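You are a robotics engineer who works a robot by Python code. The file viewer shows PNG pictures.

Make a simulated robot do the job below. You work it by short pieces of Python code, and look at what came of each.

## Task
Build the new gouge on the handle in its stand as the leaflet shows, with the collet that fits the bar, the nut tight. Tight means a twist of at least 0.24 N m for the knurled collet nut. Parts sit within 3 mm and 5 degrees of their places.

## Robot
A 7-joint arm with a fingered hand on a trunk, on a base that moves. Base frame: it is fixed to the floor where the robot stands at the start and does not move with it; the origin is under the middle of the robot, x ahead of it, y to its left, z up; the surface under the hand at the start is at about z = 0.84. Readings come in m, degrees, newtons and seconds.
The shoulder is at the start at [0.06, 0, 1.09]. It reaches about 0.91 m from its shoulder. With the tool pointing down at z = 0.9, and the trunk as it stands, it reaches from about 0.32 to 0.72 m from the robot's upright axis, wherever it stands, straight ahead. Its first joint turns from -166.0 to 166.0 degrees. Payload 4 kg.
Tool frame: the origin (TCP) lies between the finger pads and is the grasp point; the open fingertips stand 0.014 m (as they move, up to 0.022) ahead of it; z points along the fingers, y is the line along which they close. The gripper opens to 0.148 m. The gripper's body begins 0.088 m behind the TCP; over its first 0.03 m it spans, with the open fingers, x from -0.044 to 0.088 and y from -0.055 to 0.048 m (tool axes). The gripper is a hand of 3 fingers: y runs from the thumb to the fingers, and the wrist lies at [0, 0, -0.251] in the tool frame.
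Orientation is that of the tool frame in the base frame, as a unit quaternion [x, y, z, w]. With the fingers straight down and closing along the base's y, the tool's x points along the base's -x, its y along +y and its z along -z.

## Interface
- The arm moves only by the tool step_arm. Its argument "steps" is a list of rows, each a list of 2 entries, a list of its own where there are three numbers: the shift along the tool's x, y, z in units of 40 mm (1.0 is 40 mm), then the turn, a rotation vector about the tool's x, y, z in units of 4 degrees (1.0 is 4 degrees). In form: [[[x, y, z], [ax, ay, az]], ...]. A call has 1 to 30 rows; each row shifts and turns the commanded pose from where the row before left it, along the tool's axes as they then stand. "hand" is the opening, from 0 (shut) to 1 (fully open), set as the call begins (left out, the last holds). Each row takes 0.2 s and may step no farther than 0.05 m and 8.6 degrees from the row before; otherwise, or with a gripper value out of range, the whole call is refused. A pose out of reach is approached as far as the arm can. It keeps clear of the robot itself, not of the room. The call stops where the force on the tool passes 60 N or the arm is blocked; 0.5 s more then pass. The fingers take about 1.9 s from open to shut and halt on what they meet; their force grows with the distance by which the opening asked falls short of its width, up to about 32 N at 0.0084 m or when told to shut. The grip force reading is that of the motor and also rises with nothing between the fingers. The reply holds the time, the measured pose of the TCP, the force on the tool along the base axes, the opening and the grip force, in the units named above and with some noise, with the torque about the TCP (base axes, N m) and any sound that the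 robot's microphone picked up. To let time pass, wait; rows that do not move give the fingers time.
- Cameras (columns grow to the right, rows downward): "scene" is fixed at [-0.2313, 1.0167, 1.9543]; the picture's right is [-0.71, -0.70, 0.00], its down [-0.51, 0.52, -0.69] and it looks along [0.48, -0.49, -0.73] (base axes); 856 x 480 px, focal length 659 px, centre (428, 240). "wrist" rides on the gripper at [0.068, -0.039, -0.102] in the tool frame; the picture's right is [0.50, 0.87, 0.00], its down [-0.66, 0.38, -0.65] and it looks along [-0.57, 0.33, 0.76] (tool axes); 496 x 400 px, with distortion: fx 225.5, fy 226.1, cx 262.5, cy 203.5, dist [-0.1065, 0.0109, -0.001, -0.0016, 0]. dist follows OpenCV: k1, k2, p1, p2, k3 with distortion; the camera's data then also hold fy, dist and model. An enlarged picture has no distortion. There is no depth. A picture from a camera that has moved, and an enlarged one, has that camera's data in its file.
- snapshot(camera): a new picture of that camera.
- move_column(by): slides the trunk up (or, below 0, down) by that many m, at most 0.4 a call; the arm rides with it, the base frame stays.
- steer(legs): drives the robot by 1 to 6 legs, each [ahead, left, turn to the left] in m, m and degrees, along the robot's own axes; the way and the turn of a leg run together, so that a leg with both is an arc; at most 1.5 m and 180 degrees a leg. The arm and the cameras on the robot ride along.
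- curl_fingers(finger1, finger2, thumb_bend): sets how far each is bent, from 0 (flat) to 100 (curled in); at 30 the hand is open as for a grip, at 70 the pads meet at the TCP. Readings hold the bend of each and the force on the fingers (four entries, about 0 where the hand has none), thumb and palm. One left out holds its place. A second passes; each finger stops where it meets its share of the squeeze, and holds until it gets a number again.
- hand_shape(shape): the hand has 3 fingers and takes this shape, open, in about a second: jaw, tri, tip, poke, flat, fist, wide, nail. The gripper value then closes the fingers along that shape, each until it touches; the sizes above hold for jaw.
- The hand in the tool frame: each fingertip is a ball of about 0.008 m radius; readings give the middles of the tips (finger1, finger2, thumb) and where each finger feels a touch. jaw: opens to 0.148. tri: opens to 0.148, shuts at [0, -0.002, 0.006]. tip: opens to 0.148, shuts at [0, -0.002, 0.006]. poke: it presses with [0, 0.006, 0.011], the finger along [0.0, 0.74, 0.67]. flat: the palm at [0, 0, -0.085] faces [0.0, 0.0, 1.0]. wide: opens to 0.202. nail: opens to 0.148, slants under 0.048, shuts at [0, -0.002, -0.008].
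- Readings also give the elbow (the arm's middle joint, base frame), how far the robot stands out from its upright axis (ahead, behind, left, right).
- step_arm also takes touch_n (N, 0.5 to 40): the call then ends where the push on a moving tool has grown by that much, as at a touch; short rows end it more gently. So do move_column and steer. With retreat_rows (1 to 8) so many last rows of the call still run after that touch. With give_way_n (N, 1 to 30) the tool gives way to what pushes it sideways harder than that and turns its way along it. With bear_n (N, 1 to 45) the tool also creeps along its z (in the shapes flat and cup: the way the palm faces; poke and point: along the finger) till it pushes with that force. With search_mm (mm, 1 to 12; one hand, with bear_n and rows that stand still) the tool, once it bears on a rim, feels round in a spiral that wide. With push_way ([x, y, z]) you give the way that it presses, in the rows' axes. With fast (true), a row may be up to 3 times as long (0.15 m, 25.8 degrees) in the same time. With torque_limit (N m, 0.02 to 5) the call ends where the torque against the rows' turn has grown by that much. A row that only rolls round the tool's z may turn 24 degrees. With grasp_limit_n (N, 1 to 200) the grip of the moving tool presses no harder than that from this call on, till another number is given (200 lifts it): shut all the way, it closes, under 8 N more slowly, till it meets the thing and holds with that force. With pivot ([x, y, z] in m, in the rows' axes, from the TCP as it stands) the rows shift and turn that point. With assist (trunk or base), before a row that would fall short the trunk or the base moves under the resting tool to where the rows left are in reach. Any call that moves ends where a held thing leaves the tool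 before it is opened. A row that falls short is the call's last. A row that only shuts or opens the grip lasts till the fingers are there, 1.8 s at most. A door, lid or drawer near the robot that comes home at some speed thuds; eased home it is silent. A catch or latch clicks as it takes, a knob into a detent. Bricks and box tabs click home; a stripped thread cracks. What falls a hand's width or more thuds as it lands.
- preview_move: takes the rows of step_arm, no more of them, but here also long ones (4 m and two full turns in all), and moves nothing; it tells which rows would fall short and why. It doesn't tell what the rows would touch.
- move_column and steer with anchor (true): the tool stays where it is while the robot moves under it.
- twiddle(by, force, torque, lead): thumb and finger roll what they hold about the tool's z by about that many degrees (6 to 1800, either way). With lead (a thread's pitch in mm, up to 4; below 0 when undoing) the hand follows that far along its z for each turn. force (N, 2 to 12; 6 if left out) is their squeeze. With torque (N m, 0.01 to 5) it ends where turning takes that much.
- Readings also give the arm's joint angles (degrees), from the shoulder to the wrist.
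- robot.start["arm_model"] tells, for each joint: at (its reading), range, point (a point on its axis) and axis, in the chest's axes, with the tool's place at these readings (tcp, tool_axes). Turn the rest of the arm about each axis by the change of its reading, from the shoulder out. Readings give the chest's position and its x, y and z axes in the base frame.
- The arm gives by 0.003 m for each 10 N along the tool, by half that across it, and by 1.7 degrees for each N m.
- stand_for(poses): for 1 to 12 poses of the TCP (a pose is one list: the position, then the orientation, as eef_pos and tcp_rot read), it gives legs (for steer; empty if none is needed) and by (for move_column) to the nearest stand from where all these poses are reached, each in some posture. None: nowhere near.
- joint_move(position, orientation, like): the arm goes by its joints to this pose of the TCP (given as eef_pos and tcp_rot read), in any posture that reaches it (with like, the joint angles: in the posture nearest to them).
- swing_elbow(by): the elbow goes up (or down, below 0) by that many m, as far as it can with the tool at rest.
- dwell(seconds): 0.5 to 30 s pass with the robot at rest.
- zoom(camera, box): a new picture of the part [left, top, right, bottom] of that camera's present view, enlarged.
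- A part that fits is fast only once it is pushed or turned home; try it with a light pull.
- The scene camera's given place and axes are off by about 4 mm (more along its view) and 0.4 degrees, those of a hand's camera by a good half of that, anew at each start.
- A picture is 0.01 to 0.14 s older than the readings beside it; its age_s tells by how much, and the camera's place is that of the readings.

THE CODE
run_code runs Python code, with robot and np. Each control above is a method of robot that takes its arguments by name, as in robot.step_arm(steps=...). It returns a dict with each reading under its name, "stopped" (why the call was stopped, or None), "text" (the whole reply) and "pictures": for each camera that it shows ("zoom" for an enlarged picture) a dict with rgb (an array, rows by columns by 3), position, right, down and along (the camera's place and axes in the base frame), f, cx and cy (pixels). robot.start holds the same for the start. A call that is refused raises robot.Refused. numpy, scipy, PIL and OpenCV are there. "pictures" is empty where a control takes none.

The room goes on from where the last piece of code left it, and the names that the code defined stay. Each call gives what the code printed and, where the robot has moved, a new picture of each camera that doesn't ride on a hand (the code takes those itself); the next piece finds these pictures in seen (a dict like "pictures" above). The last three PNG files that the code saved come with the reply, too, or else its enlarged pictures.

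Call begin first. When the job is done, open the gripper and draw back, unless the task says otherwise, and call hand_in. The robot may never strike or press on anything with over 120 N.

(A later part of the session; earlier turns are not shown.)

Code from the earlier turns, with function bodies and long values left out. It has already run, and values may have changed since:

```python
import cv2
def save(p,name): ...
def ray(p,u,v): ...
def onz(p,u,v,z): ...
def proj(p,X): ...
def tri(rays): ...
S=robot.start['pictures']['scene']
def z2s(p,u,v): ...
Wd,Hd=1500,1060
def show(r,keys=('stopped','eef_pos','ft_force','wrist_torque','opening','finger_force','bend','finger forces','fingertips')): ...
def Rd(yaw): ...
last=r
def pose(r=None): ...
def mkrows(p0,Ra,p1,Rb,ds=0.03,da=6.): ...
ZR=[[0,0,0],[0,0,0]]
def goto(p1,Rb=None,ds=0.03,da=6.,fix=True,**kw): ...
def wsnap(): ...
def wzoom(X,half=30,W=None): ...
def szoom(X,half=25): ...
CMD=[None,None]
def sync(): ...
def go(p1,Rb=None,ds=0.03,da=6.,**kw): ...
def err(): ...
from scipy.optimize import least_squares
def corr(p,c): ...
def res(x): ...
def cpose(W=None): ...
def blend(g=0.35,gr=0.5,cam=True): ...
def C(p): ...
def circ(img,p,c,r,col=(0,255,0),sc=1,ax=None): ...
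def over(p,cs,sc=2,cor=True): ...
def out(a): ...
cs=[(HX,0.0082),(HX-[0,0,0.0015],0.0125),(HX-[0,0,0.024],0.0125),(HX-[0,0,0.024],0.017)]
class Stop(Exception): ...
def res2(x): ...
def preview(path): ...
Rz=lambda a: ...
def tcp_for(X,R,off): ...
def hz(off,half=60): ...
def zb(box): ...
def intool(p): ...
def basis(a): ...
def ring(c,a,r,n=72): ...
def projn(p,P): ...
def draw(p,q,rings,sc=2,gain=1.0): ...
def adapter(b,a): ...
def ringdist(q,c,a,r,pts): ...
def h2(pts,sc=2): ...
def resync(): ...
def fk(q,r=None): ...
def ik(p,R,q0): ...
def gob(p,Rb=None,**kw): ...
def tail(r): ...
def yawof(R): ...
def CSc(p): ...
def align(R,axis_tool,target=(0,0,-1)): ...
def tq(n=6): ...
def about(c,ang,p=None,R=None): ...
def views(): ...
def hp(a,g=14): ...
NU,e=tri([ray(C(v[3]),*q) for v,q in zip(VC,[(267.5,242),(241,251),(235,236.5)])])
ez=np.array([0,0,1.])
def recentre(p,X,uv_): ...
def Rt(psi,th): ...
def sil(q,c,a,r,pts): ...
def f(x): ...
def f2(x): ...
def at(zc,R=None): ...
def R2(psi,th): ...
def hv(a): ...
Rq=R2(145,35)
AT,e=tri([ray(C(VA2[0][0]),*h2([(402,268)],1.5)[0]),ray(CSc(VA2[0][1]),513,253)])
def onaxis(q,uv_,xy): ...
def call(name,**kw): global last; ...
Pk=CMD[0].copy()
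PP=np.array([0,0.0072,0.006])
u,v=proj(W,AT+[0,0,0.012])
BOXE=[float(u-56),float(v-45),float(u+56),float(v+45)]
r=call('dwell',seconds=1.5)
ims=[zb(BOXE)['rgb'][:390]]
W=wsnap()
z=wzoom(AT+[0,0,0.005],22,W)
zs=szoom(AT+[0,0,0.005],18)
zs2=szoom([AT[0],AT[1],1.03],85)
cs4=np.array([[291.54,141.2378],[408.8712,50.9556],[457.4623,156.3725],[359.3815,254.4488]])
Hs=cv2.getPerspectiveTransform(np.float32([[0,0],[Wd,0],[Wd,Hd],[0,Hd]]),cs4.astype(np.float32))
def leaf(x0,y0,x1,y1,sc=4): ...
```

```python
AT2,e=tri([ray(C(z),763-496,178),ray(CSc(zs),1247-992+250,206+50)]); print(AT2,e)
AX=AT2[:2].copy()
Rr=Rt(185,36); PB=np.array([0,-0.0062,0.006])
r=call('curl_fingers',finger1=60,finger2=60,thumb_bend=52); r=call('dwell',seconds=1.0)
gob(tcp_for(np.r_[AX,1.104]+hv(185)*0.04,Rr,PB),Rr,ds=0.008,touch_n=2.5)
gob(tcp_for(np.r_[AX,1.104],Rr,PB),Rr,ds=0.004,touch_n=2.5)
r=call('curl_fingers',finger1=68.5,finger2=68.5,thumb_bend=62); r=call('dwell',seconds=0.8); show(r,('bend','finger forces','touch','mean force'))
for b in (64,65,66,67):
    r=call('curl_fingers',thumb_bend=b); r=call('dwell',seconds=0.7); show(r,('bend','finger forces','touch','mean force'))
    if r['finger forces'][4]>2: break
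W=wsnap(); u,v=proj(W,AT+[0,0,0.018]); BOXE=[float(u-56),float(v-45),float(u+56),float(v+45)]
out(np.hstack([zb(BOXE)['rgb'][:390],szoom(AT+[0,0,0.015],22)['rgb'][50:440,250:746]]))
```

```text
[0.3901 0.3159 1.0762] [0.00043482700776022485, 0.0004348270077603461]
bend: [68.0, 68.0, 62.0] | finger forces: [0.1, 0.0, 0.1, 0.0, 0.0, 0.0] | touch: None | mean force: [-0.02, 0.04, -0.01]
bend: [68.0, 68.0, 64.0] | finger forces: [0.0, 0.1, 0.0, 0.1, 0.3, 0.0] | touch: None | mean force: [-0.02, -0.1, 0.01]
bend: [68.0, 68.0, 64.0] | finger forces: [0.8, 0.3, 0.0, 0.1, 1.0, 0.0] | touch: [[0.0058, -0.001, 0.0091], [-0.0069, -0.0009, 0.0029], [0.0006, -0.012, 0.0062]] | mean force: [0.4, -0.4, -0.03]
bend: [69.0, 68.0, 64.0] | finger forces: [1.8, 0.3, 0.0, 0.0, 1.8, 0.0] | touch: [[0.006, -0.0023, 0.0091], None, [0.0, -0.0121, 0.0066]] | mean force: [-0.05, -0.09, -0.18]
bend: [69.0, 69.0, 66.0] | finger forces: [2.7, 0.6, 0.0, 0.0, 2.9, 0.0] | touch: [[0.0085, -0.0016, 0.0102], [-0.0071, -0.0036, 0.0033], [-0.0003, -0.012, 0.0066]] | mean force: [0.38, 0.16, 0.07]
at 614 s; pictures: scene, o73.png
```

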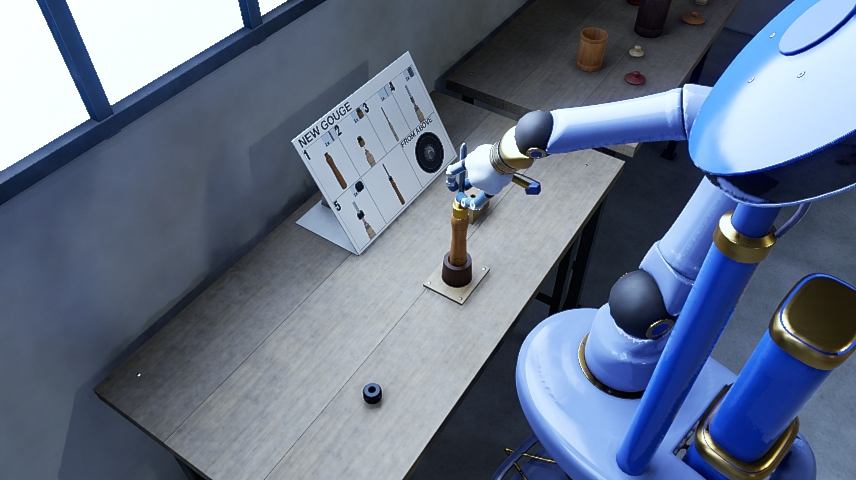

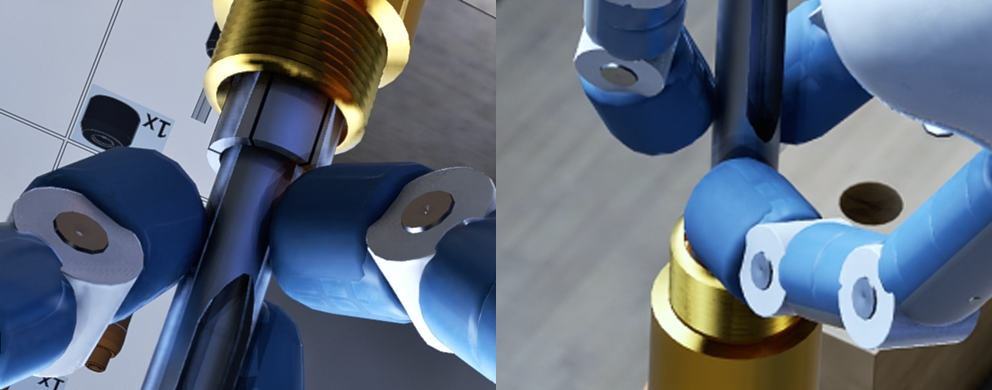

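```python
heard=[]
def call(name,**kw):
    global last
    r=getattr(robot,name)(**kw)
    if 'eef_pos' in r: last=r
    for l in r['text'].splitlines():
        if 'heard' in l: print('   SOUND:',l,r.get('time_s')); heard.append((r.get('time_s'),l))
    return r
ims=[]
for i in range(16):
    r=go(CMD[0]-[0,0,0.0008]); r=call('dwell',seconds=0.5); show(r,('mean force','finger forces','touch'))
    if i%5==4: ims.append(zb(BOXE)['rgb'][:390])
    if r['mean force'][2]>10 or heard or r['finger forces'][4]<0.5: break
ims=ims[-2:]+[zb(BOXE)['rgb'][:390]]; out(np.hstack(ims)); print(CMD[0]+CMD[1].apply(PB))
```

```text
mean force: [0.12, 0.25, 0.09] | finger forces: [2.9, 0.7, 0.0, 0.1, 3.3, 0.0] | touch: [[0.009, -0.0005, 0.0096], [-0.0072, -0.0028, 0.0025], [0.0, -0.0116, 0.007]]
mean force: [0.36, 0.16, 1.92] | finger forces: [3.6, 0.8, 0.0, 0.1, 3.7, 0.0] | touch: [[0.0094, -0.0018, 0.0112], [-0.0081, -0.0029, 0.0029], [0.0, -0.0124, 0.0064]]
mean force: [0.28, 0.21, 1.93] | finger forces: [3.6, 0.7, 0.0, 0.0, 3.8, 0.0] | touch: [[0.0091, -0.002, 0.0116], [-0.0067, -0.0038, 0.003], [0.0001, -0.012, 0.0076]]
mean force: [0.26, 0.21, 2.35] | finger forces: [3.6, 0.7, 0.1, 0.1, 3.7, 0.1] | touch: [[0.0083, -0.0018, 0.0107], [-0.0079, -0.0028, 0.0031], [-0.0005, -0.0116, 0.0073]]
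mean force: [0.0, -0.22, 3.18] | finger forces: [4.4, 0.7, 0.1, 0.1, 3.3, 0.0] | touch: [[0.0093, 0.0042, 0.0109], [-0.0074, 0.0045, 0.003], [-0.0003, -0.0069, 0.0074]]
mean force: [-0.14, 0.11, 2.03] | finger forces: [4.7, 1.7, 0.0, 0.1, 3.1, 0.2] | touch: [[0.0096, 0.0016, 0.0102], [-0.0065, 0.0013, 0.002], [0.0, -0.0085, 0.0054]]
mean force: [-0.15, -0.13, 3.22] | finger forces: [5.1, 1.6, 0.0, 0.1, 3.1, 0.0] | touch: [[0.0099, 0.0028, 0.0114], [-0.006, 0.0008, 0.0027], [0.0002, -0.0088, 0.0055]]
mean force: [0.02, -0.07, 3.37] | finger forces: [5.2, 1.5, 0.0, 0.0, 3.1, 0.1] | touch: [[0.01, 0.002, 0.0111], [-0.0058, 0.0009, 0.0036], [-0.0003, -0.0086, 0.006]]
mean force: [-0.3, 0.18, 4.22] | finger forces: [8.2, 0.9, 0.0, 0.1, 4.8, 0.0] | touch: [[0.0092, 0.0041, 0.0113], [-0.0073, 0.0035, 0.0041], [0.0, -0.0085, 0.0057]]
mean force: [0.09, 0.0, 5.72] | finger forces: [6.7, 1.9, 0.1, 0.1, 4.1, 0.1] | touch: [[0.0069, 0.0029, 0.0104], [-0.0075, 0.0016, 0.0041], [0.0003, -0.0091, 0.0064]]
mean force: [-0.22, -0.29, 6.38] | finger forces: [9.2, 2.9, 0.1, 0.0, 5.6, 0.0] | touch: [[0.007, 0.0048, 0.0111], [-0.0072, 0.003, 0.0041], [0.0006, -0.0078, 0.0058]]
mean force: [-0.65, -0.17, 5.65] | finger forces: [7.8, 3.8, 0.0, 0.0, 4.8, 0.0] | touch: [[0.006, 0.0036, 0.0103], [-0.0081, 0.0022, 0.0041], [0.0001, -0.0092, 0.0061]]
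mean force: [-0.16, -0.62, 6.47] | finger forces: [8.6, 3.9, 0.1, 0.1, 5.0, 0.0] | touch: [[0.0058, 0.0037, 0.0103], [-0.0078, 0.002, 0.0043], [0.0003, -0.0079, 0.0061]]
mean force: [0.07, -0.54, 6.07] | finger forces: [8.1, 4.0, 0.0, 0.0, 5.1, 0.1] | touch: [[0.004, 0.0035, 0.0101], [-0.0092, 0.0026, 0.0046], [-0.0006, -0.0089, 0.0082]]
mean force: [-0.67, -0.66, 6.33] | finger forces: [9.0, 4.0, 0.1, 0.0, 5.0, 0.0] | touch: [[0.0039, 0.0035, 0.0103], [-0.0086, 0.0028, 0.0054], [-0.0004, -0.009, 0.0075]]
mean force: [-0.29, -0.08, 6.24] | finger forces: [9.9, 4.6, 0.0, 0.1, 5.6, 0.1] | touch: [[0.0037, 0.0035, 0.0089], [-0.009, 0.0032, 0.0045], [-0.0011, -0.0086, 0.0077]]
[0.3901 0.3161 1.0912]
at 631 s; pictures: scene, o74.png
```

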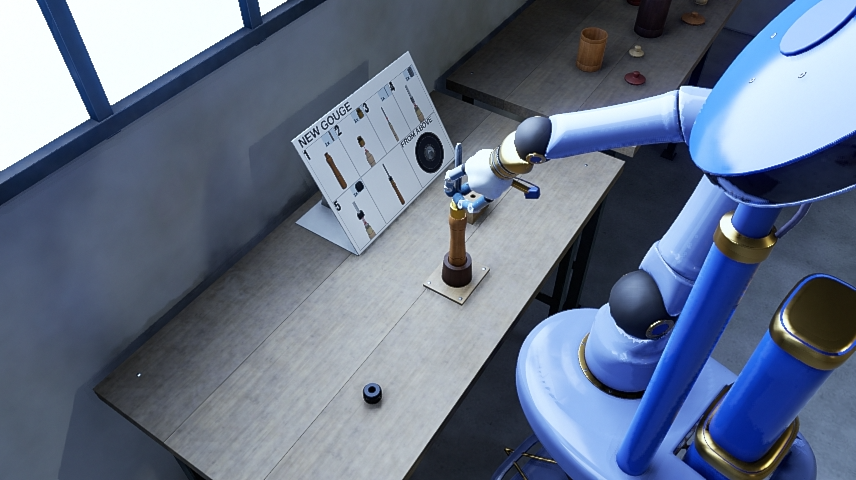

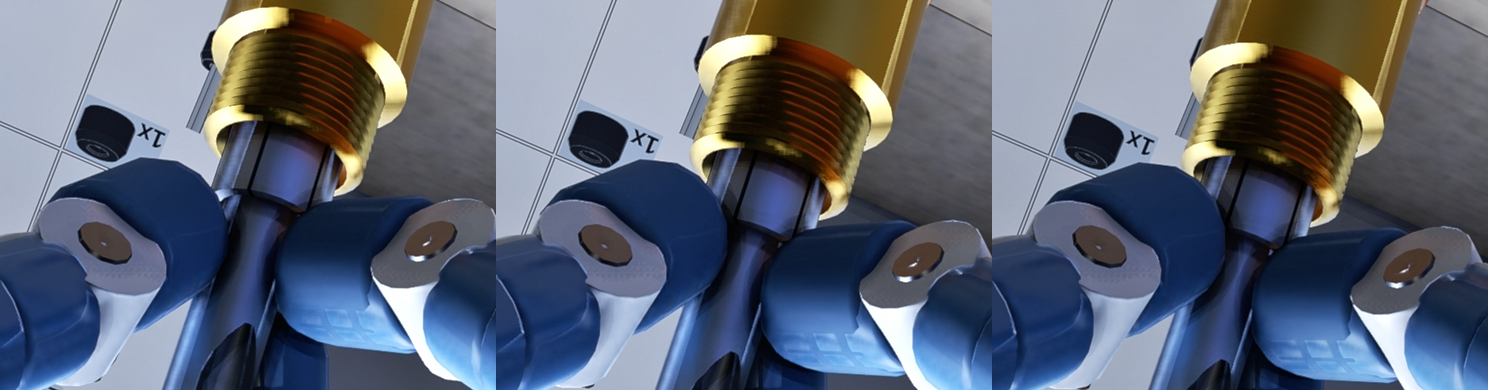

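```python
ims=[]
for i in range(8):
    r=go(CMD[0]-[0,0,0.0008]); r=call('dwell',seconds=0.5); show(r,('mean force','finger forces','touch'))
    if i%3==2: ims.append(zb(BOXE)['rgb'][:390])
    if r['mean force'][2]>14 or heard or r['finger forces'][4]<0.5: break
ims=ims[-2:]+[zb(BOXE)['rgb'][:390]]; out(np.hstack(ims)); print(CMD[0]+CMD[1].apply(PB)); show(last,('fingertips','bend'))
out(szoom(AT+[0,0,0.015],22)['rgb'])
```

```text
mean force: [-1.02, -0.5, 8.81] | finger forces: [10.4, 4.9, 0.0, 0.0, 6.0, 0.1] | touch: [[0.0016, 0.0044, 0.0087], [-0.0091, 0.0029, 0.0049], [-0.0011, -0.0088, 0.0081]]
mean force: [-0.42, -0.06, 9.03] | finger forces: [10.8, 4.9, 0.0, 0.1, 6.0, 0.0] | touch: [[0.0023, 0.0041, 0.0093], [-0.0079, 0.0032, 0.005], [-0.0011, -0.0085, 0.009]]
mean force: [-0.56, -0.2, 9.34] | finger forces: [10.7, 5.0, 0.1, 0.1, 6.1, 0.0] | touch: [[0.0022, 0.0041, 0.009], [-0.0097, 0.0025, 0.0056], [-0.0008, -0.0088, 0.0083]]
mean force: [-0.93, -0.43, 10.31] | finger forces: [9.9, 4.1, 0.0, 0.0, 5.1, 0.0] | touch: [[0.0019, 0.0041, 0.0087], [-0.0077, 0.0022, 0.005], [0.0013, -0.0112, 0.0088]]
mean force: [-0.64, 0.28, 11.18] | finger forces: [10.5, 4.5, 0.1, 0.0, 5.7, 0.1] | touch: [[0.0009, 0.0044, 0.0084], [-0.008, 0.0028, 0.0047], [0.0014, -0.0108, 0.0093]]
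mean force: [-0.95, -0.82, 11.8] | finger forces: [10.8, 4.5, 0.0, 0.0, 5.8, 0.1] | touch: [[0.0008, 0.0036, 0.008], [-0.0084, 0.0037, 0.0047], [0.001, -0.0114, 0.0087]]
mean force: [-0.91, 0.35, 13.55] | finger forces: [11.8, 5.1, 0.0, 0.0, 6.9, 0.0] | touch: [[0.0002, 0.0037, 0.008], [-0.0097, 0.0036, 0.0052], [0.0, -0.0111, 0.0087]]
mean force: [-1.0, 0.14, 13.89] | finger forces: [11.8, 5.3, 0.0, 0.0, 7.0, 0.0] | touch: [[0.0003, 0.0052, 0.0081], [-0.009, 0.0046, 0.0051], [0.0004, -0.0111, 0.0087]]
[0.3901 0.3161 1.0848]
fingertips: [[0.0004, 0.0074, 0.0013], [-0.0115, 0.0074, 0.0068], [-0.0002, -0.0149, 0.0049]] | bend: [73.0, 66.0, 66.0]
at 639 s; pictures: scene, o75.png, o76.png
```

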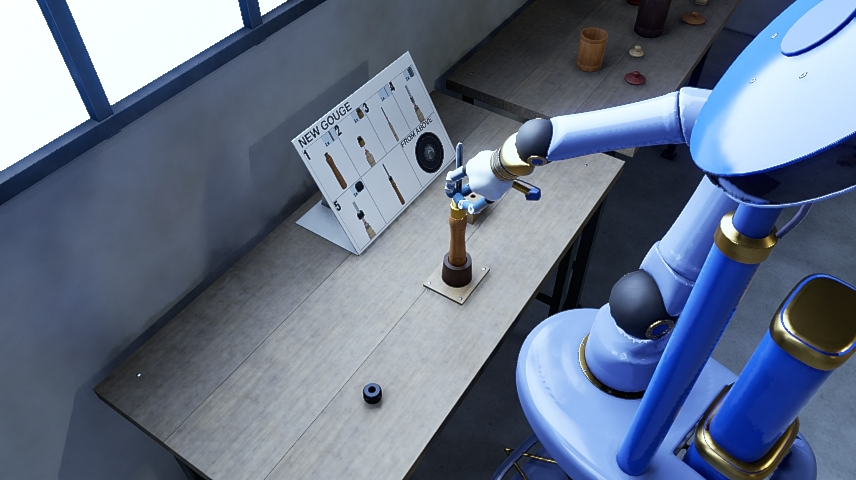

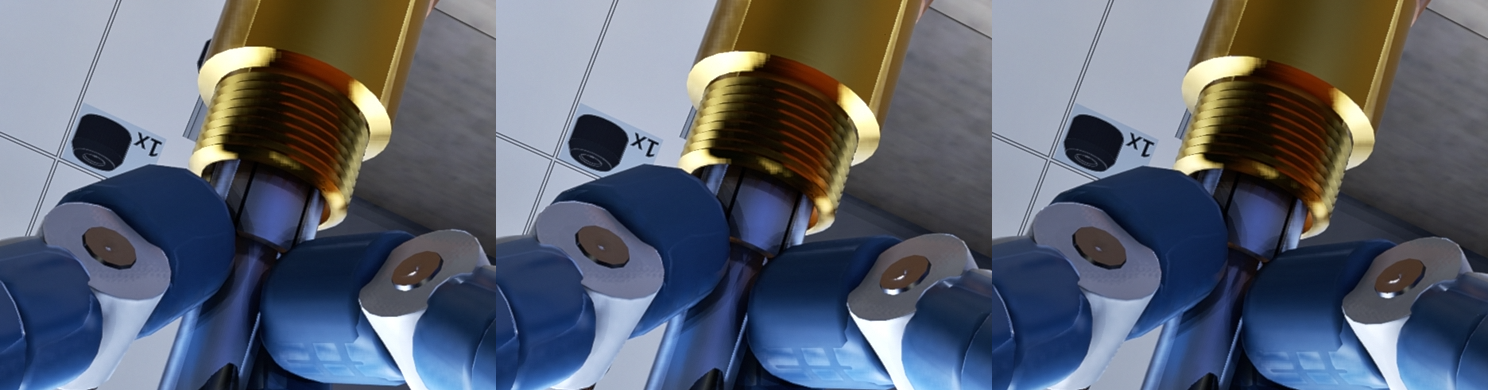

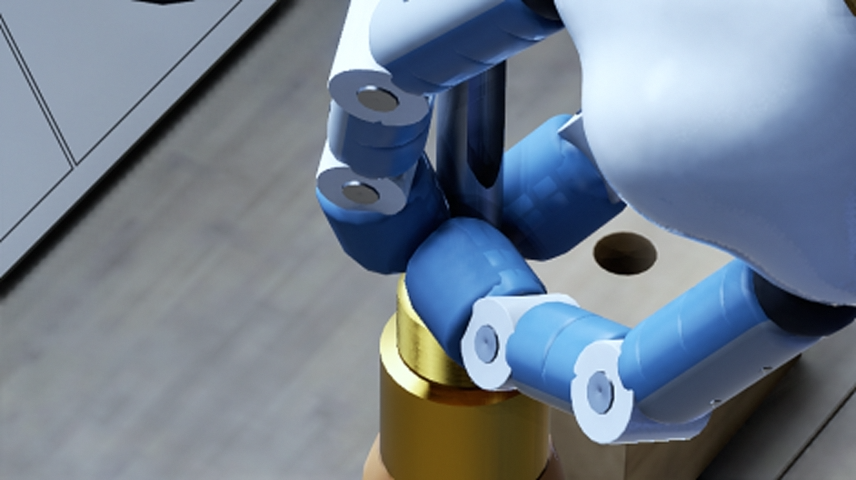

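```python
for i in range(6):
    r=go(CMD[0]+[0,0,0.0022],ds=0.0011); show(r,('ft_force','finger forces'))
r=call('curl_fingers',finger1=58,finger2=58,thumb_bend=50); r=call('dwell',seconds=1.5); show(r,('bend','finger forces'))
gob(CMD[0]+[0,0,0.008],ds=0.004,touch_n=2.5)
W=wsnap(); z=wzoom(AT+[0,0,0.0],42,W); q=C(z)
out(draw(z,q,[],gain=1.2))
gob(np.r_[AX,1.125]+hv(178)*0.09,ds=0.008,touch_n=2.5)
zs=szoom(AT+[0,0,0.0],16); out(zs['rgb'])
```

```text
ft_force: [-0.4, -0.2, 11.7] | finger forces: [10.4, 4.9, 0.0, 0.0, 6.6, 0.0]
ft_force: [-0.2, -0.7, 6.9] | finger forces: [8.9, 4.4, 0.1, 0.1, 4.9, 0.1]
ft_force: [-0.8, -0.5, 2.4] | finger forces: [7.4, 4.2, 0.0, 0.1, 3.7, 0.1]
ft_force: [-0.3, 0.1, 1.3] | finger forces: [6.0, 4.1, 0.0, 0.0, 3.4, 0.0]
ft_force: [-0.3, -1.1, -0.5] | finger forces: [0.9, 1.9, 0.0, 0.0, 2.1, 0.0]
ft_force: [0.6, -0.3, 0.7] | finger forces: [0.0, 3.0, 0.0, 0.1, 2.9, 0.0]
bend: [57.0, 57.0, 51.0] | finger forces: [0.0, 0.0, 0.1, 0.1, 0.1, 0.1]
at 651 s; pictures: scene, o77.png, o78.png
```

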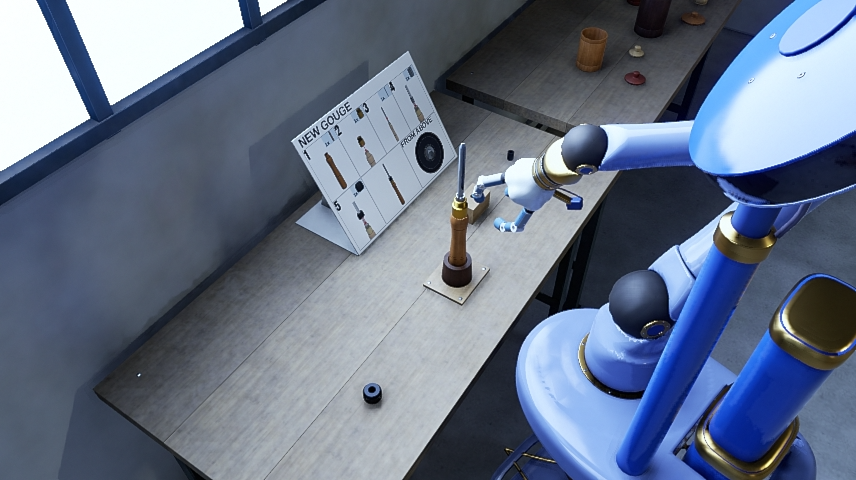

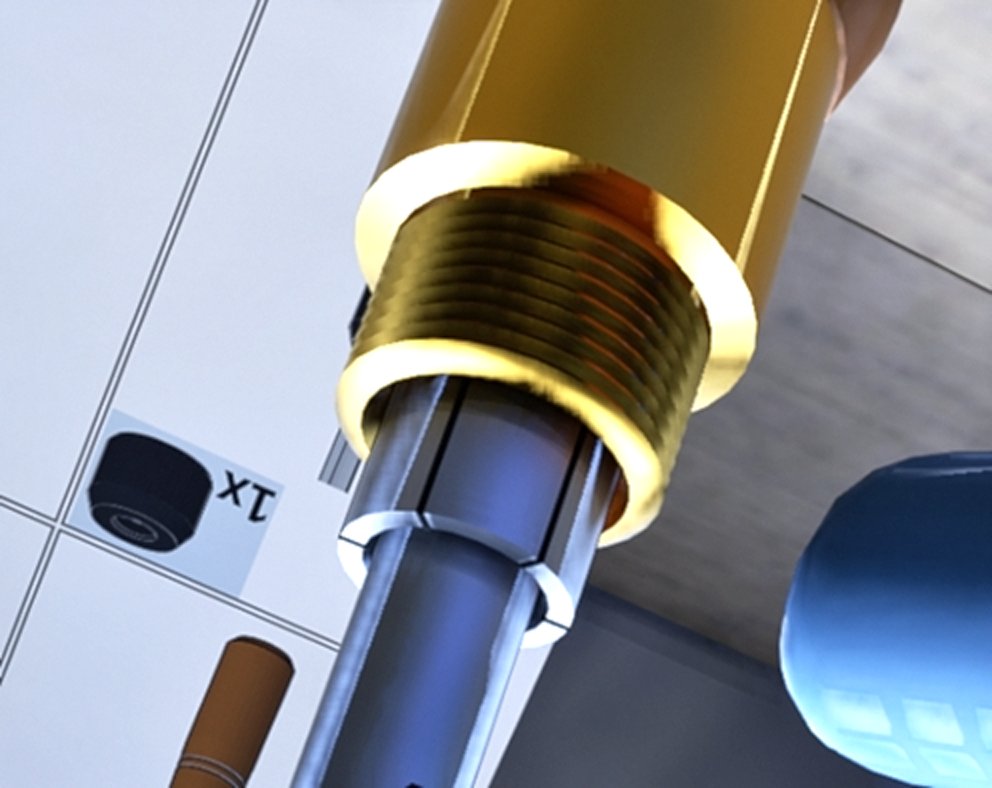

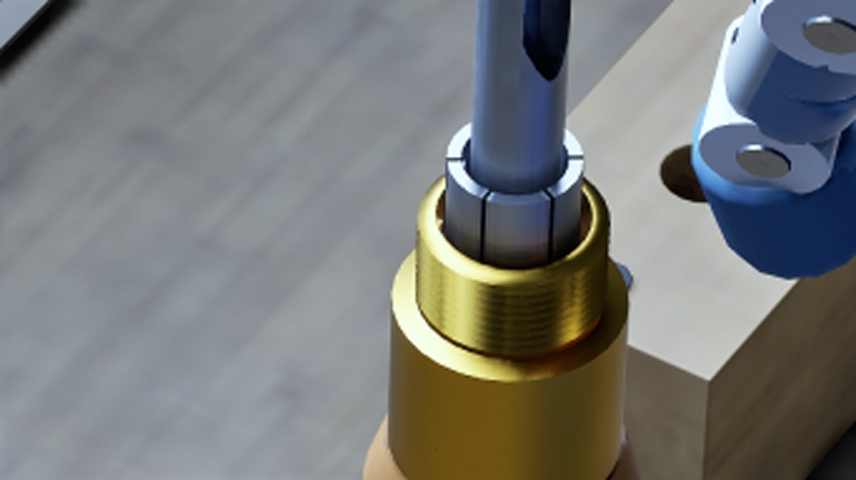

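```python
p1=h2([(357,240),(380,180),(440,146),(500,141),(600,165),(690,225),(745,300),(757,345),(735,390)])
p2=h2([(338,545),(350,520),(400,510),(480,527),(540,562),(573,605),(560,638)])
qs=CSc(zs)
s1=[(391,295),(410,342),(460,373),(512,381),(570,370),(615,335),(629,298)]
s2_=[(446,160),(460,187),(515,206),(570,188),(584,160),(470,125)]
def f(x):
    return np.r_[ringdist(q,x[:3],ez,x[6],p1),ringdist(q,x[3:6],ez,x[7],p2),ringdist(qs,x[:3],ez,x[6],s1),ringdist(qs,x[3:6],ez,x[7],s2_)]
s7=least_squares(f,[0.39,0.316,1.062,0.39,0.316,1.087,0.015,0.0087],x_scale=0.001,jac='3-point'); print(s7.x,s7.x[5]-s7.x[2],s7.fun.round(1))
```

```text
[0.3899 0.317  1.064  0.3899 0.3169 1.0883 0.0152 0.0087] 0.024277966056938105 [-2.5 -1.2  0.9  1.1 -0.  -3.1 -3.4 -0.1 -0.1 -2.6  0.2  0.5  0.8  0.3
  0.5 -0.6  0.8  1.   1.3  1.   0.6 -0.2  3.4  1.1 -0.3 -1.5 -0.9  1.7
  1. ]
at 651 s; pictures: none, as the robot has not moved
```

```python
gob(np.r_[AX,1.15]+hv(150)*0.12,Rt(160,34),ds=0.02,da=4); print(last['joint angles'],last['elbow'])
Rn=Rt(150,33); GN=np.array([NU[0],NU[1],0.84+0.0150])
gob([0.30,0.55,1.05],Rn,ds=0.025); print(last['joint angles'],last['elbow'])
r=call('swing_elbow',by=0.1); print(last['joint angles'],last['elbow']); blend()
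call('step_arm',steps=[ZR],grasp_limit_n=12)
r=call('curl_fingers',finger1=70,finger2=70,thumb_bend=41); r=call('dwell',seconds=1.0); show(r,('bend','fingertips','finger_force'))
PN=np.array([0,-0.0255,0.006])
gob(tcp_for(GN+[0,0,0.06],Rn,PN),Rn,ds=0.02); gob(tcp_for(GN+[0,0,0.04],Rn,PN)); gob(tcp_for(GN+[0,0,0.028],Rn,PN)); print(err(),last['joint angles'])
W=wsnap(); z=wzoom(GN+[0,0,0.005],55,W)
NT=np.array([NU[0],NU[1],0.865])
out(draw(z,C(z),[(NT,ez,0.0143),(NT-ez*0.005,ez,0.0175),(NT-ez*0.023,ez,0.0175)],gain=1.8))
```

```text
[-45.3, -26.8, -4.5, 131.5, -36.1, 62.0, -15.4] [-0.0867, 0.2093, 1.407]
[-49.3, 8.6, 11.5, 116.4, -40.1, 62.3, 22.4] [0.0456, 0.3657, 1.4197]
[-49.3, 8.6, 11.5, 116.4, -40.1, 62.2, 22.4] [0.0456, 0.3657, 1.4197]
bend: [69.0, 70.0, 43.0] | fingertips: [[0.0082, 0.004, 0.0061], [-0.007, 0.004, 0.006], [0.0004, -0.0622, 0.0059]] | finger_force: 0.1
(array([ 0.6867,  0.1643, -0.2455]), array([ 0.0219,  0.0018, -0.0837])) [-59.4, 40.8, 8.2, 99.8, -48.7, 55.4, 40.2]
at 663 s; pictures: scene, o79.png
```

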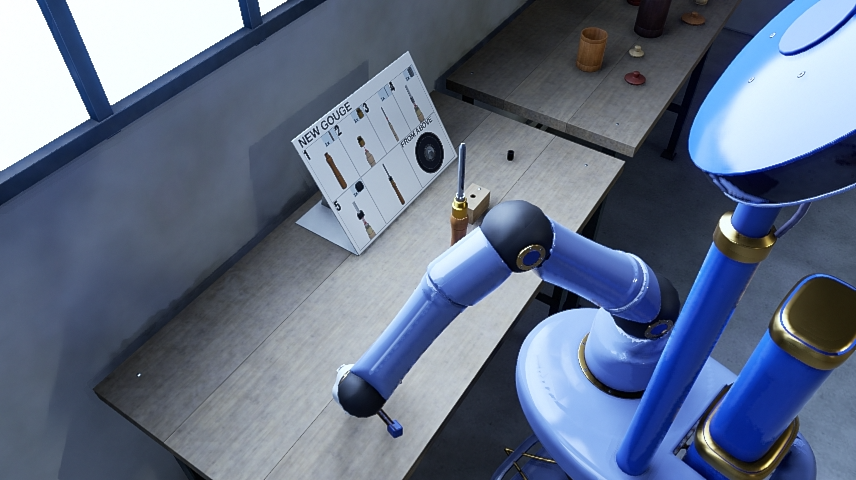

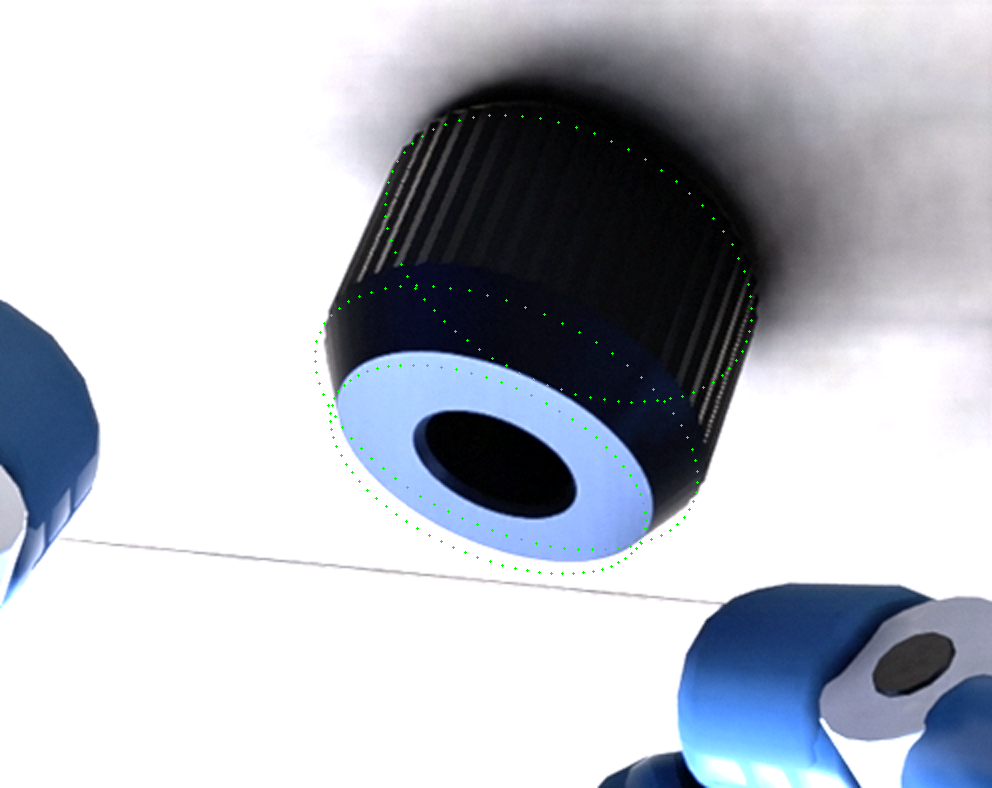

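```python
gob(tcp_for(GN+[0,0,0.012],Rn,PN),ds=0.004,touch_n=2.5)
gob(tcp_for(GN+[0,0,0.001],Rn,PN),ds=0.002,touch_n=2.5); show(last,('finger forces','touch'))
for i in range(6):
    r=go(CMD[0]-[0,0,0.0006]); r=call('step_arm',steps=[ZR]); show(r,('finger forces','touch'))
    if r['finger forces'][0]>0.35: break
print('grasp height',(CMD[0]+CMD[1].apply(PN))[2]-0.84)
go(CMD[0]+[0,0,0.0004]+CMD[1].apply([0,-0.004,0]),ds=0.002); r=call('step_arm',steps=[ZR]); show(r,('finger forces','touch'))
W=wsnap(); u,v=proj(W,GN); BOXN=[float(u-74),float(v-60),float(u+74),float(v+60)]
ims=[zb(BOXN)['rgb'][:390]]
call('step_arm',steps=[ZR],grasp_limit_n=6)
for b in (47,49,50,51,52,53,54):
    r=call('curl_fingers',thumb_bend=b); r=call('dwell',seconds=0.7); show(r,('bend','finger forces','touch','finger_force','mean force'))
    if r['finger forces'][4]>3.5: break
ims.append(zb(BOXN)['rgb'][:390]); out(np.clip(np.hstack(ims)*1.6,0,255).astype(np.uint8))
```

```text
finger forces: [0.0, 0.0, 0.1, 0.1, 0.0, 0.1] | touch: None
finger forces: [0.1, 0.1, 0.0, 0.0, 0.1, 0.1] | touch: None
finger forces: [0.0, 0.0, 0.1, 0.0, 0.1, 0.0] | touch: None
finger forces: [0.1, 0.0, 0.0, 0.0, 0.0, 0.1] | touch: None
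finger forces: [0.0, 0.0, 0.0, 0.1, 0.0, 0.1] | touch: None
finger forces: [0.1, 0.0, 0.0, 0.0, 0.1, 0.1] | touch: None
finger forces: [0.1, 0.1, 0.1, 0.0, 0.1, 0.0] | touch: None
grasp height 0.011953555549220618
finger forces: [0.0, 0.0, 0.0, 0.0, 0.1, 0.0] | touch: None
bend: [69.0, 70.0, 47.0] | finger forces: [0.1, 0.0, 0.1, 0.0, 0.0, 0.0] | touch: None | finger_force: 0.0 | mean force: [-0.02, 0.14, -0.06]
bend: [69.0, 70.0, 49.0] | finger forces: [0.0, 0.1, 0.0, 0.1, 0.0, 0.0] | touch: None | finger_force: 0.0 | mean force: [-0.15, 0.34, 0.35]
bend: [70.0, 70.0, 48.0] | finger forces: [1.4, 0.0, 0.0, 0.0, 0.7, 0.0] | touch: [[0.0049, -0.0028, 0.0063], None, [0.0, -0.0395, 0.0063]] | finger_force: 0.9 | mean force: [-0.07, -0.13, 0.13]
bend: [70.0, 70.0, 49.0] | finger forces: [1.8, 0.0, 0.0, 0.1, 1.6, 0.0] | touch: [[0.0073, -0.0026, 0.006], None, [0.0, -0.0393, 0.0055]] | finger_force: 1.5 | mean force: [-0.14, -0.02, -0.12]
bend: [70.0, 70.0, 51.0] | finger forces: [2.8, 0.0, 0.1, 0.0, 2.4, 0.0] | touch: [[0.0059, -0.0008, 0.0055], None, [0.0004, -0.0371, 0.006]] | finger_force: 2.4 | mean force: [0.14, -0.11, -0.16]
bend: [69.0, 70.0, 53.0] | finger forces: [3.9, 2.0, 0.1, 0.0, 4.4, 0.0] | touch: [[0.0064, 0.0006, 0.0059], [-0.0036, 0.0009, 0.0038], [0.0003, -0.0351, 0.0057]] | finger_force: 5.3 | mean force: [-0.08, -0.33, 0.14]
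at 684 s; pictures: scene, o80.png
```

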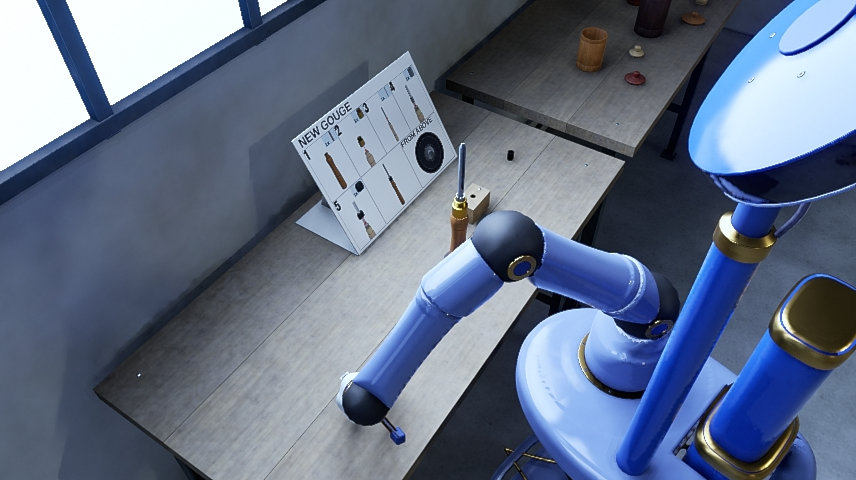

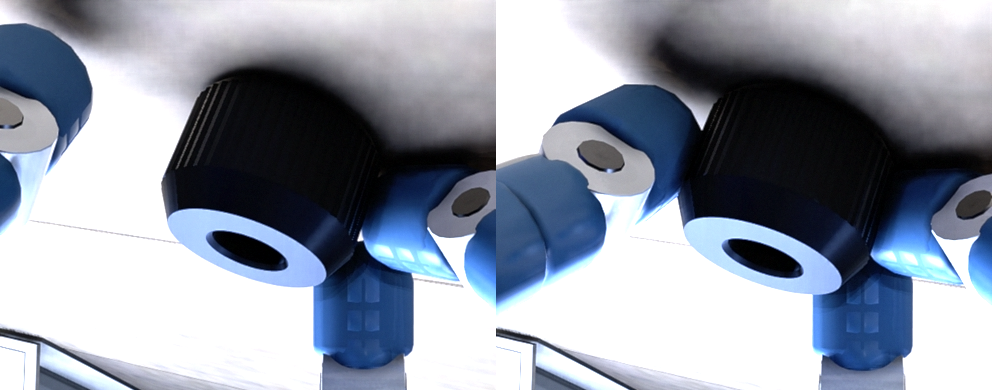

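```python
ims=[zb(BOXN)['rgb'][:390]]
gob(CMD[0]+[0,0,0.004],ds=0.002); r=call('dwell',seconds=8); show(r,('bend','finger forces','touch','mean force'))
ims.append(zb(BOXN)['rgb'][:390])
Pw=CMD[0].copy()
for d in ([0.02,-0.01,0.002],[0,-0.02,0.004],[0,0,0]):
    gob(Pw+d,ds=0.015); show(last,('bend','finger forces','touch'))
z=zb(BOXN); ims.append(z['rgb'][:390]); out(np.clip(np.hstack(ims)*1.6,0,255).astype(np.uint8))
uN=Rn.inv().apply(ez); gN=np.array([0.001,-0.0175,0.006])
out(draw(z,intool(z),[(gN+uN*0.0114,uN,0.0143),(gN+uN*0.0058,uN,0.0178),(gN-uN*0.011,uN,0.0178)],gain=1.8))
```

```text
bend: [69.0, 70.0, 53.0] | finger forces: [3.7, 2.2, 0.0, 0.0, 4.3, 0.0] | touch: [[0.0059, -0.0001, 0.0054], [-0.0057, -0.0001, 0.0043], [-0.0002, -0.0352, 0.006]] | mean force: [0.03, 0.0, -0.96]
bend: [69.0, 70.0, 53.0] | finger forces: [3.6, 2.1, 0.0, 0.0, 4.2, 0.1] | touch: [[0.0061, -0.0003, 0.0054], [-0.0052, 0.0, 0.0036], [-0.0003, -0.0351, 0.0056]]
bend: [69.0, 70.0, 53.0] | finger forces: [3.8, 2.2, 0.0, 0.1, 4.4, 0.1] | touch: [[0.0054, -0.0005, 0.0061], [-0.0052, 0.0001, 0.0038], [0.0, -0.0358, 0.0068]]
bend: [69.0, 70.0, 53.0] | finger forces: [3.7, 2.2, 0.0, 0.1, 4.4, 0.1] | touch: [[0.0051, -0.0003, 0.0061], [-0.005, 0.0004, 0.0044], [0.0003, -0.035, 0.0058]]
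at 696 s; pictures: scene, o81.png, o82.png
```

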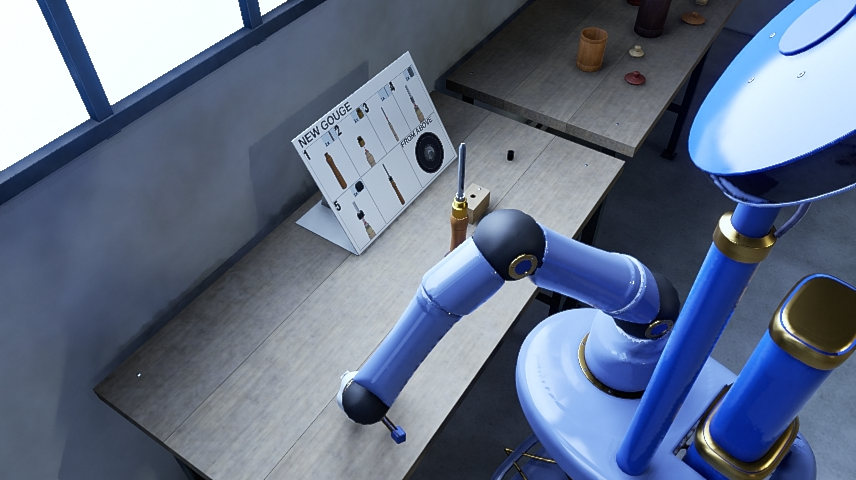

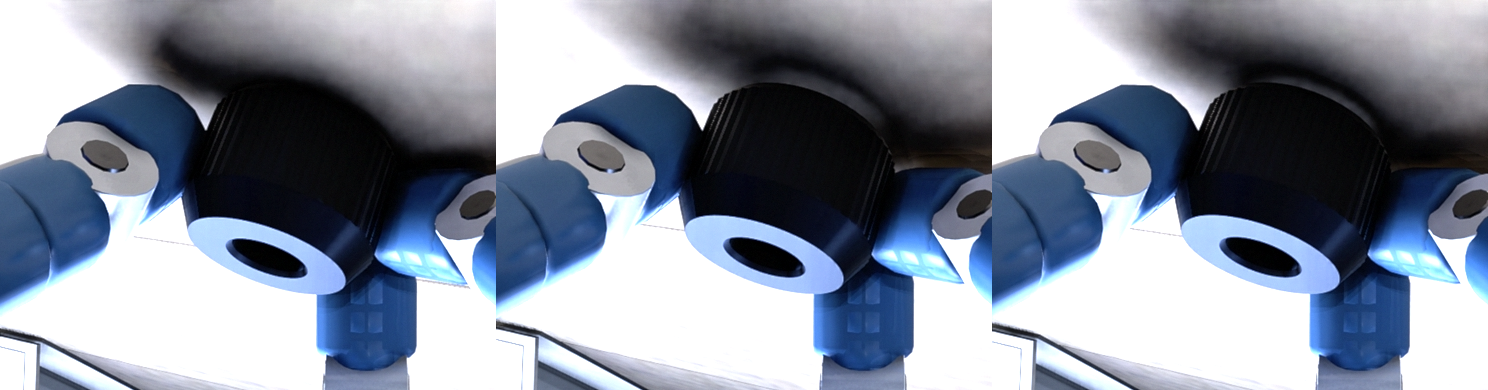

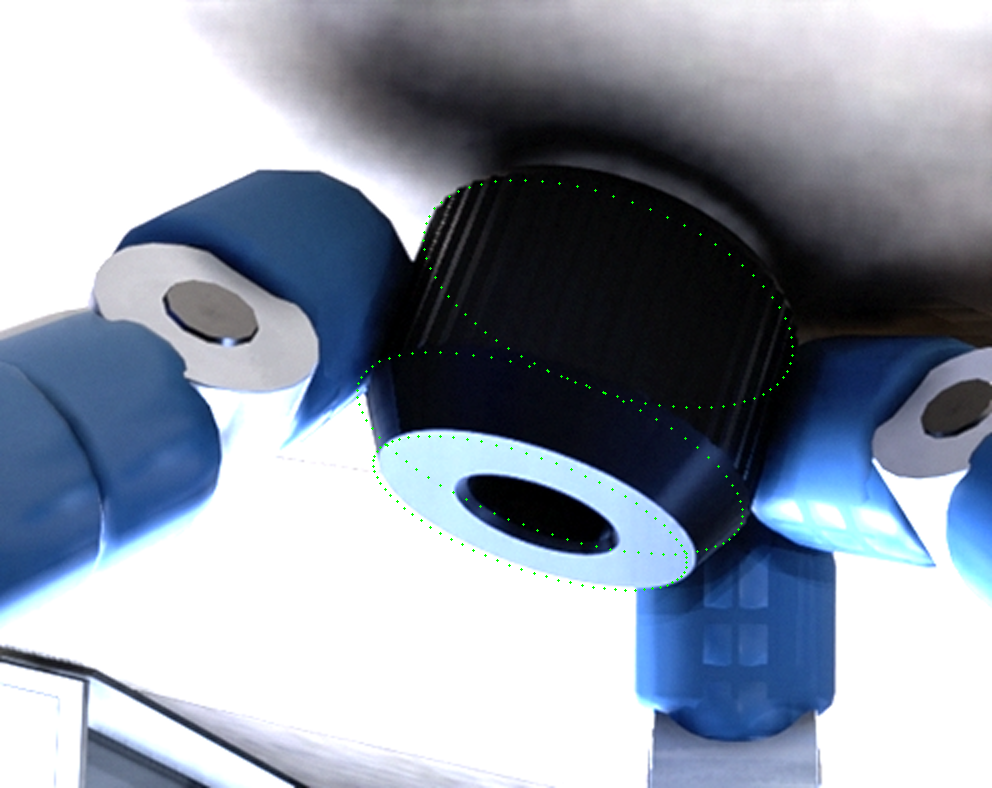

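```python
NM=gN+np.array([0,0.0005,0])
gob(CMD[0]+[0,0,0.06],ds=0.01)
gob([0.32,0.54,1.10],ds=0.015); show(last,('finger forces','joint angles','elbow'))
gob([0.34,0.45,1.26],ds=0.015); show(last,('finger forces','joint angles','elbow'))
Rp=Rt(185,33); TIP=np.array([0.390,0.3168,1.2125])
gob(tcp_for(TIP+[0,0,0.045],Rp,NM),Rp,ds=0.012,da=3); show(last,('finger forces','joint angles','elbow'))
for h in (0.036,0.028,0.021):
    gob(tcp_for(TIP+[0,0,h],Rp,NM),Rp,ds=0.005); print(err())
W=wsnap(); z=wzoom(TIP+[0,0,0.008],60,W); q=intool(z)
out(draw(z,q,[(NM+uN*0.0114,uN,0.0143),(NM-uN*0.021,uN,0.003),(NM-uN*0.033,uN,0.006),(NM-uN*0.045,uN,0.006)],gain=1.3))
zs=szoom(TIP+[0,0,0.005],24); out(np.clip(zs['rgb']*1.3,0,255).astype(np.uint8))
```

```text
finger forces: [3.6, 2.1, 0.1, 0.0, 4.4, 0.0] | joint angles: [-48.1, 5.6, 8.8, 111.1, -37.2, 67.0, 13.1] | elbow: [0.0372, 0.3508, 1.4237]
finger forces: [3.7, 2.1, 0.0, 0.0, 4.2, 0.0] | joint angles: [-40.8, -6.8, 2.7, 96.0, -31.6, 82.2, -14.3] | elbow: [-0.0093, 0.2938, 1.4284]
finger forces: [3.7, 2.1, 0.0, 0.0, 4.4, 0.0] | joint angles: [-42.3, -19.9, -25.4, 104.8, -16.5, 61.1, -75.0] | elbow: [-0.0574, 0.2284, 1.4182]
(array([ 0.999 ,  0.4033, -1.0364]), array([ 0.066 , -0.0067,  0.0836]))
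(array([1.5366, 0.6976, 0.4362]), array([ 0.0709, -0.0178,  0.0942]))
(array([1.1223, 0.3624, 0.1631]), array([0.0578, 0.0108, 0.0942]))
at 712 s; pictures: scene, o83.png, o84.png
```

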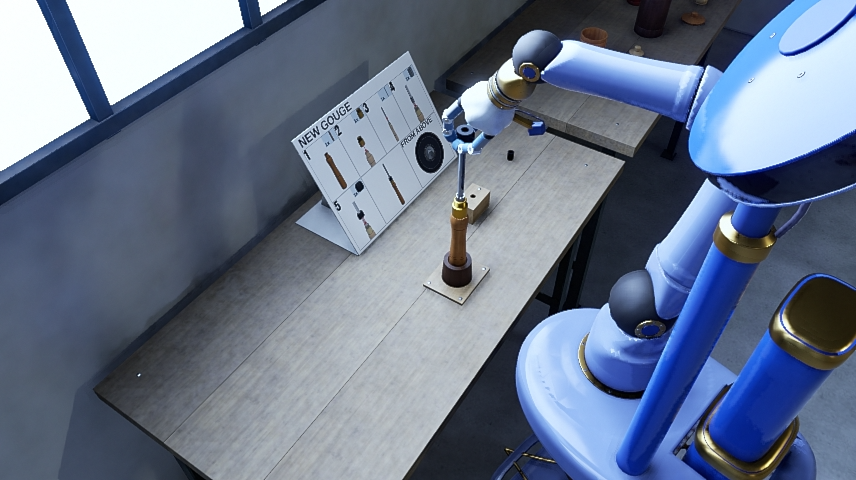

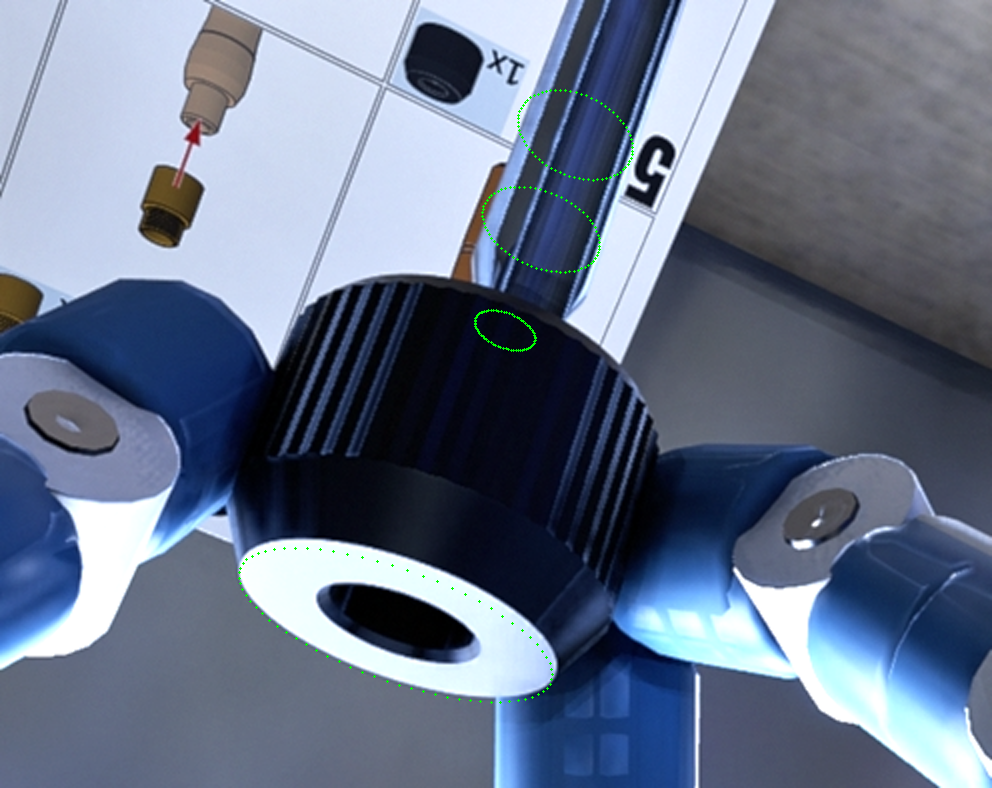

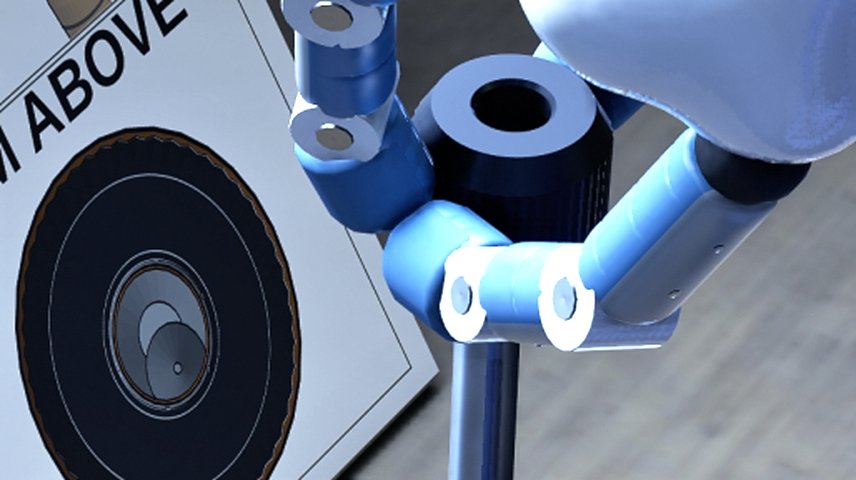

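```python
qw=C(z); qs=CSc(zs)
wt=h2([(238,570),(255,547),(310,538),(400,555),(490,600),(545,650),(556,675),(535,692),(480,695),(400,682),(310,647),(255,603)])
wsil=h2([(274,365),(296,318),(655,460),(632,545)])
st=[(430,103),(450,71),(505,54),(560,66),(596,105),(580,140),(520,157),(455,141)]; ssil=[(613,140),(609,210)]
def f(x):
    c=x[:3];a=np.array([x[3],x[4],1.]);a/=np.linalg.norm(a)
    return np.r_[ringdist(qw,c,a,x[5],wt),sil(qw,c,a,x[6],wsil)*0.5,ringdist(qs,c,a,x[5],st),sil(qs,c,a,x[6],ssil)*0.5]
s5=least_squares(f,np.r_[TIP+[0,0,0.032],0,0,0.0143,0.0176],x_scale=[.001,.001,.001,.02,.02,.001,.001],jac='3-point'); print(s5.x,s5.fun.round(1))
def f2(x):
    c=np.r_[x[:2],1.2]
    return np.r_[sil(qw,c,ez,0.006,h2([(474,250),(569,0),(589,280),(686,0)])),sil(qs,c,ez,0.006,[(452,350),(447,470),(519,350),(513,470)])]
s6=least_squares(f2,TIP[:2],x_scale=.001); print(s6.x,s6.fun.round(1))
a=np.array([s5.x[3],s5.x[4],1.]);a/=np.linalg.norm(a); cc=s5.x[:3]-a*0.012
uN=CMD[1].inv().apply(a); NM=CMD[1].inv().apply(cc-CMD[0]); print(uN,NM,np.degrees(np.arccos(-uN[2])))
```

```text
[ 0.3889  0.3137  1.2439 -0.0142 -0.0011  0.0145  0.0178] [-1.4 -0.9  0.6  1.2 -1.2 -2.3  0.5 -0.2 -1.3 -0.1  1.  -0.7  0.1 -0.4
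 -0.8 -0.2  0.8  0.5  1.2 -0.4  0.5  1.6 -0.1  0.5  0.3  0.9]
[0.3916 0.3152] [-0.6 -1.3 -1.4 -0.4  0.3  0.7  0.7  0.5]
[-0.5332  0.0015 -0.846 ] [ 0.003  -0.0195  0.0065] 32.22276157269713
at 712 s; pictures: none, as the robot has not moved
```

```python
BA=s6.x.copy(); Rp2=CMD[1]
def atn(zc,R=None,xy=None): 
    R=R or Rp2; xy=BA if xy is None else xy
    return tcp_for([xy[0],xy[1],zc],R,NM)
go(atn(cc[2]))
for zc in (1.215,1.205,1.195,1.185,1.165,1.14):
    r=go(atn(zc),ds=0.0018,touch_n=2.2); show(r,('eef_pos','ft_force','finger forces','joint angles'))
    if r['stopped']: break
z=zb(BOXN); out(np.hstack([z['rgb'][:390],wsnap()['rgb'][:390]])); out(szoom(TIP-[0,0,0.05],45)['rgb'])
```

```text
eef_pos: [0.3881, 0.3347, 1.2231] | ft_force: [1.0, -0.3, -0.5] | finger forces: [3.7, 2.1, 0.1, 0.1, 4.3, 0.0] | joint angles: [-43.4, -20.4, -26.8, 111.8, -17.9, 54.7, -73.4]
eef_pos: [0.3885, 0.3348, 1.2149] | ft_force: [-0.2, 0.1, -1.8] | finger forces: [3.7, 2.1, 0.0, 0.0, 4.3, 0.0] | joint angles: [-43.1, -20.4, -27.0, 113.6, -18.2, 52.9, -73.2]
eef_pos: [0.3901, 0.3361, 1.2043] | ft_force: [-0.2, -0.2, -1.8] | finger forces: [3.6, 2.2, 0.0, 0.0, 4.3, 0.0] | joint angles: [-42.9, -20.3, -27.1, 115.2, -18.3, 51.1, -72.9]
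eef_pos: [0.3896, 0.3354, 1.1925] | ft_force: [0.5, -0.2, -1.9] | finger forces: [3.7, 2.1, 0.1, 0.0, 4.3, 0.0] | joint angles: [-42.7, -20.2, -27.1, 117.1, -18.6, 49.2, -72.5]
eef_pos: [0.3892, 0.3342, 1.1731] | ft_force: [0.5, -0.5, -0.5] | finger forces: [3.8, 2.2, 0.1, 0.0, 4.3, 0.0] | joint angles: [-42.2, -20.0, -27.8, 120.5, -19.0, 45.6, -72.4]
eef_pos: [0.3895, 0.3355, 1.1492] | ft_force: [0.2, 0.2, -0.9] | finger forces: [3.7, 2.1, 0.1, 0.1, 4.4, 0.0] | joint angles: [-41.6, -19.1, -28.0, 124.4, -19.6, 40.9, -71.5]
at 725 s; pictures: scene, o85.png, o86.png
```

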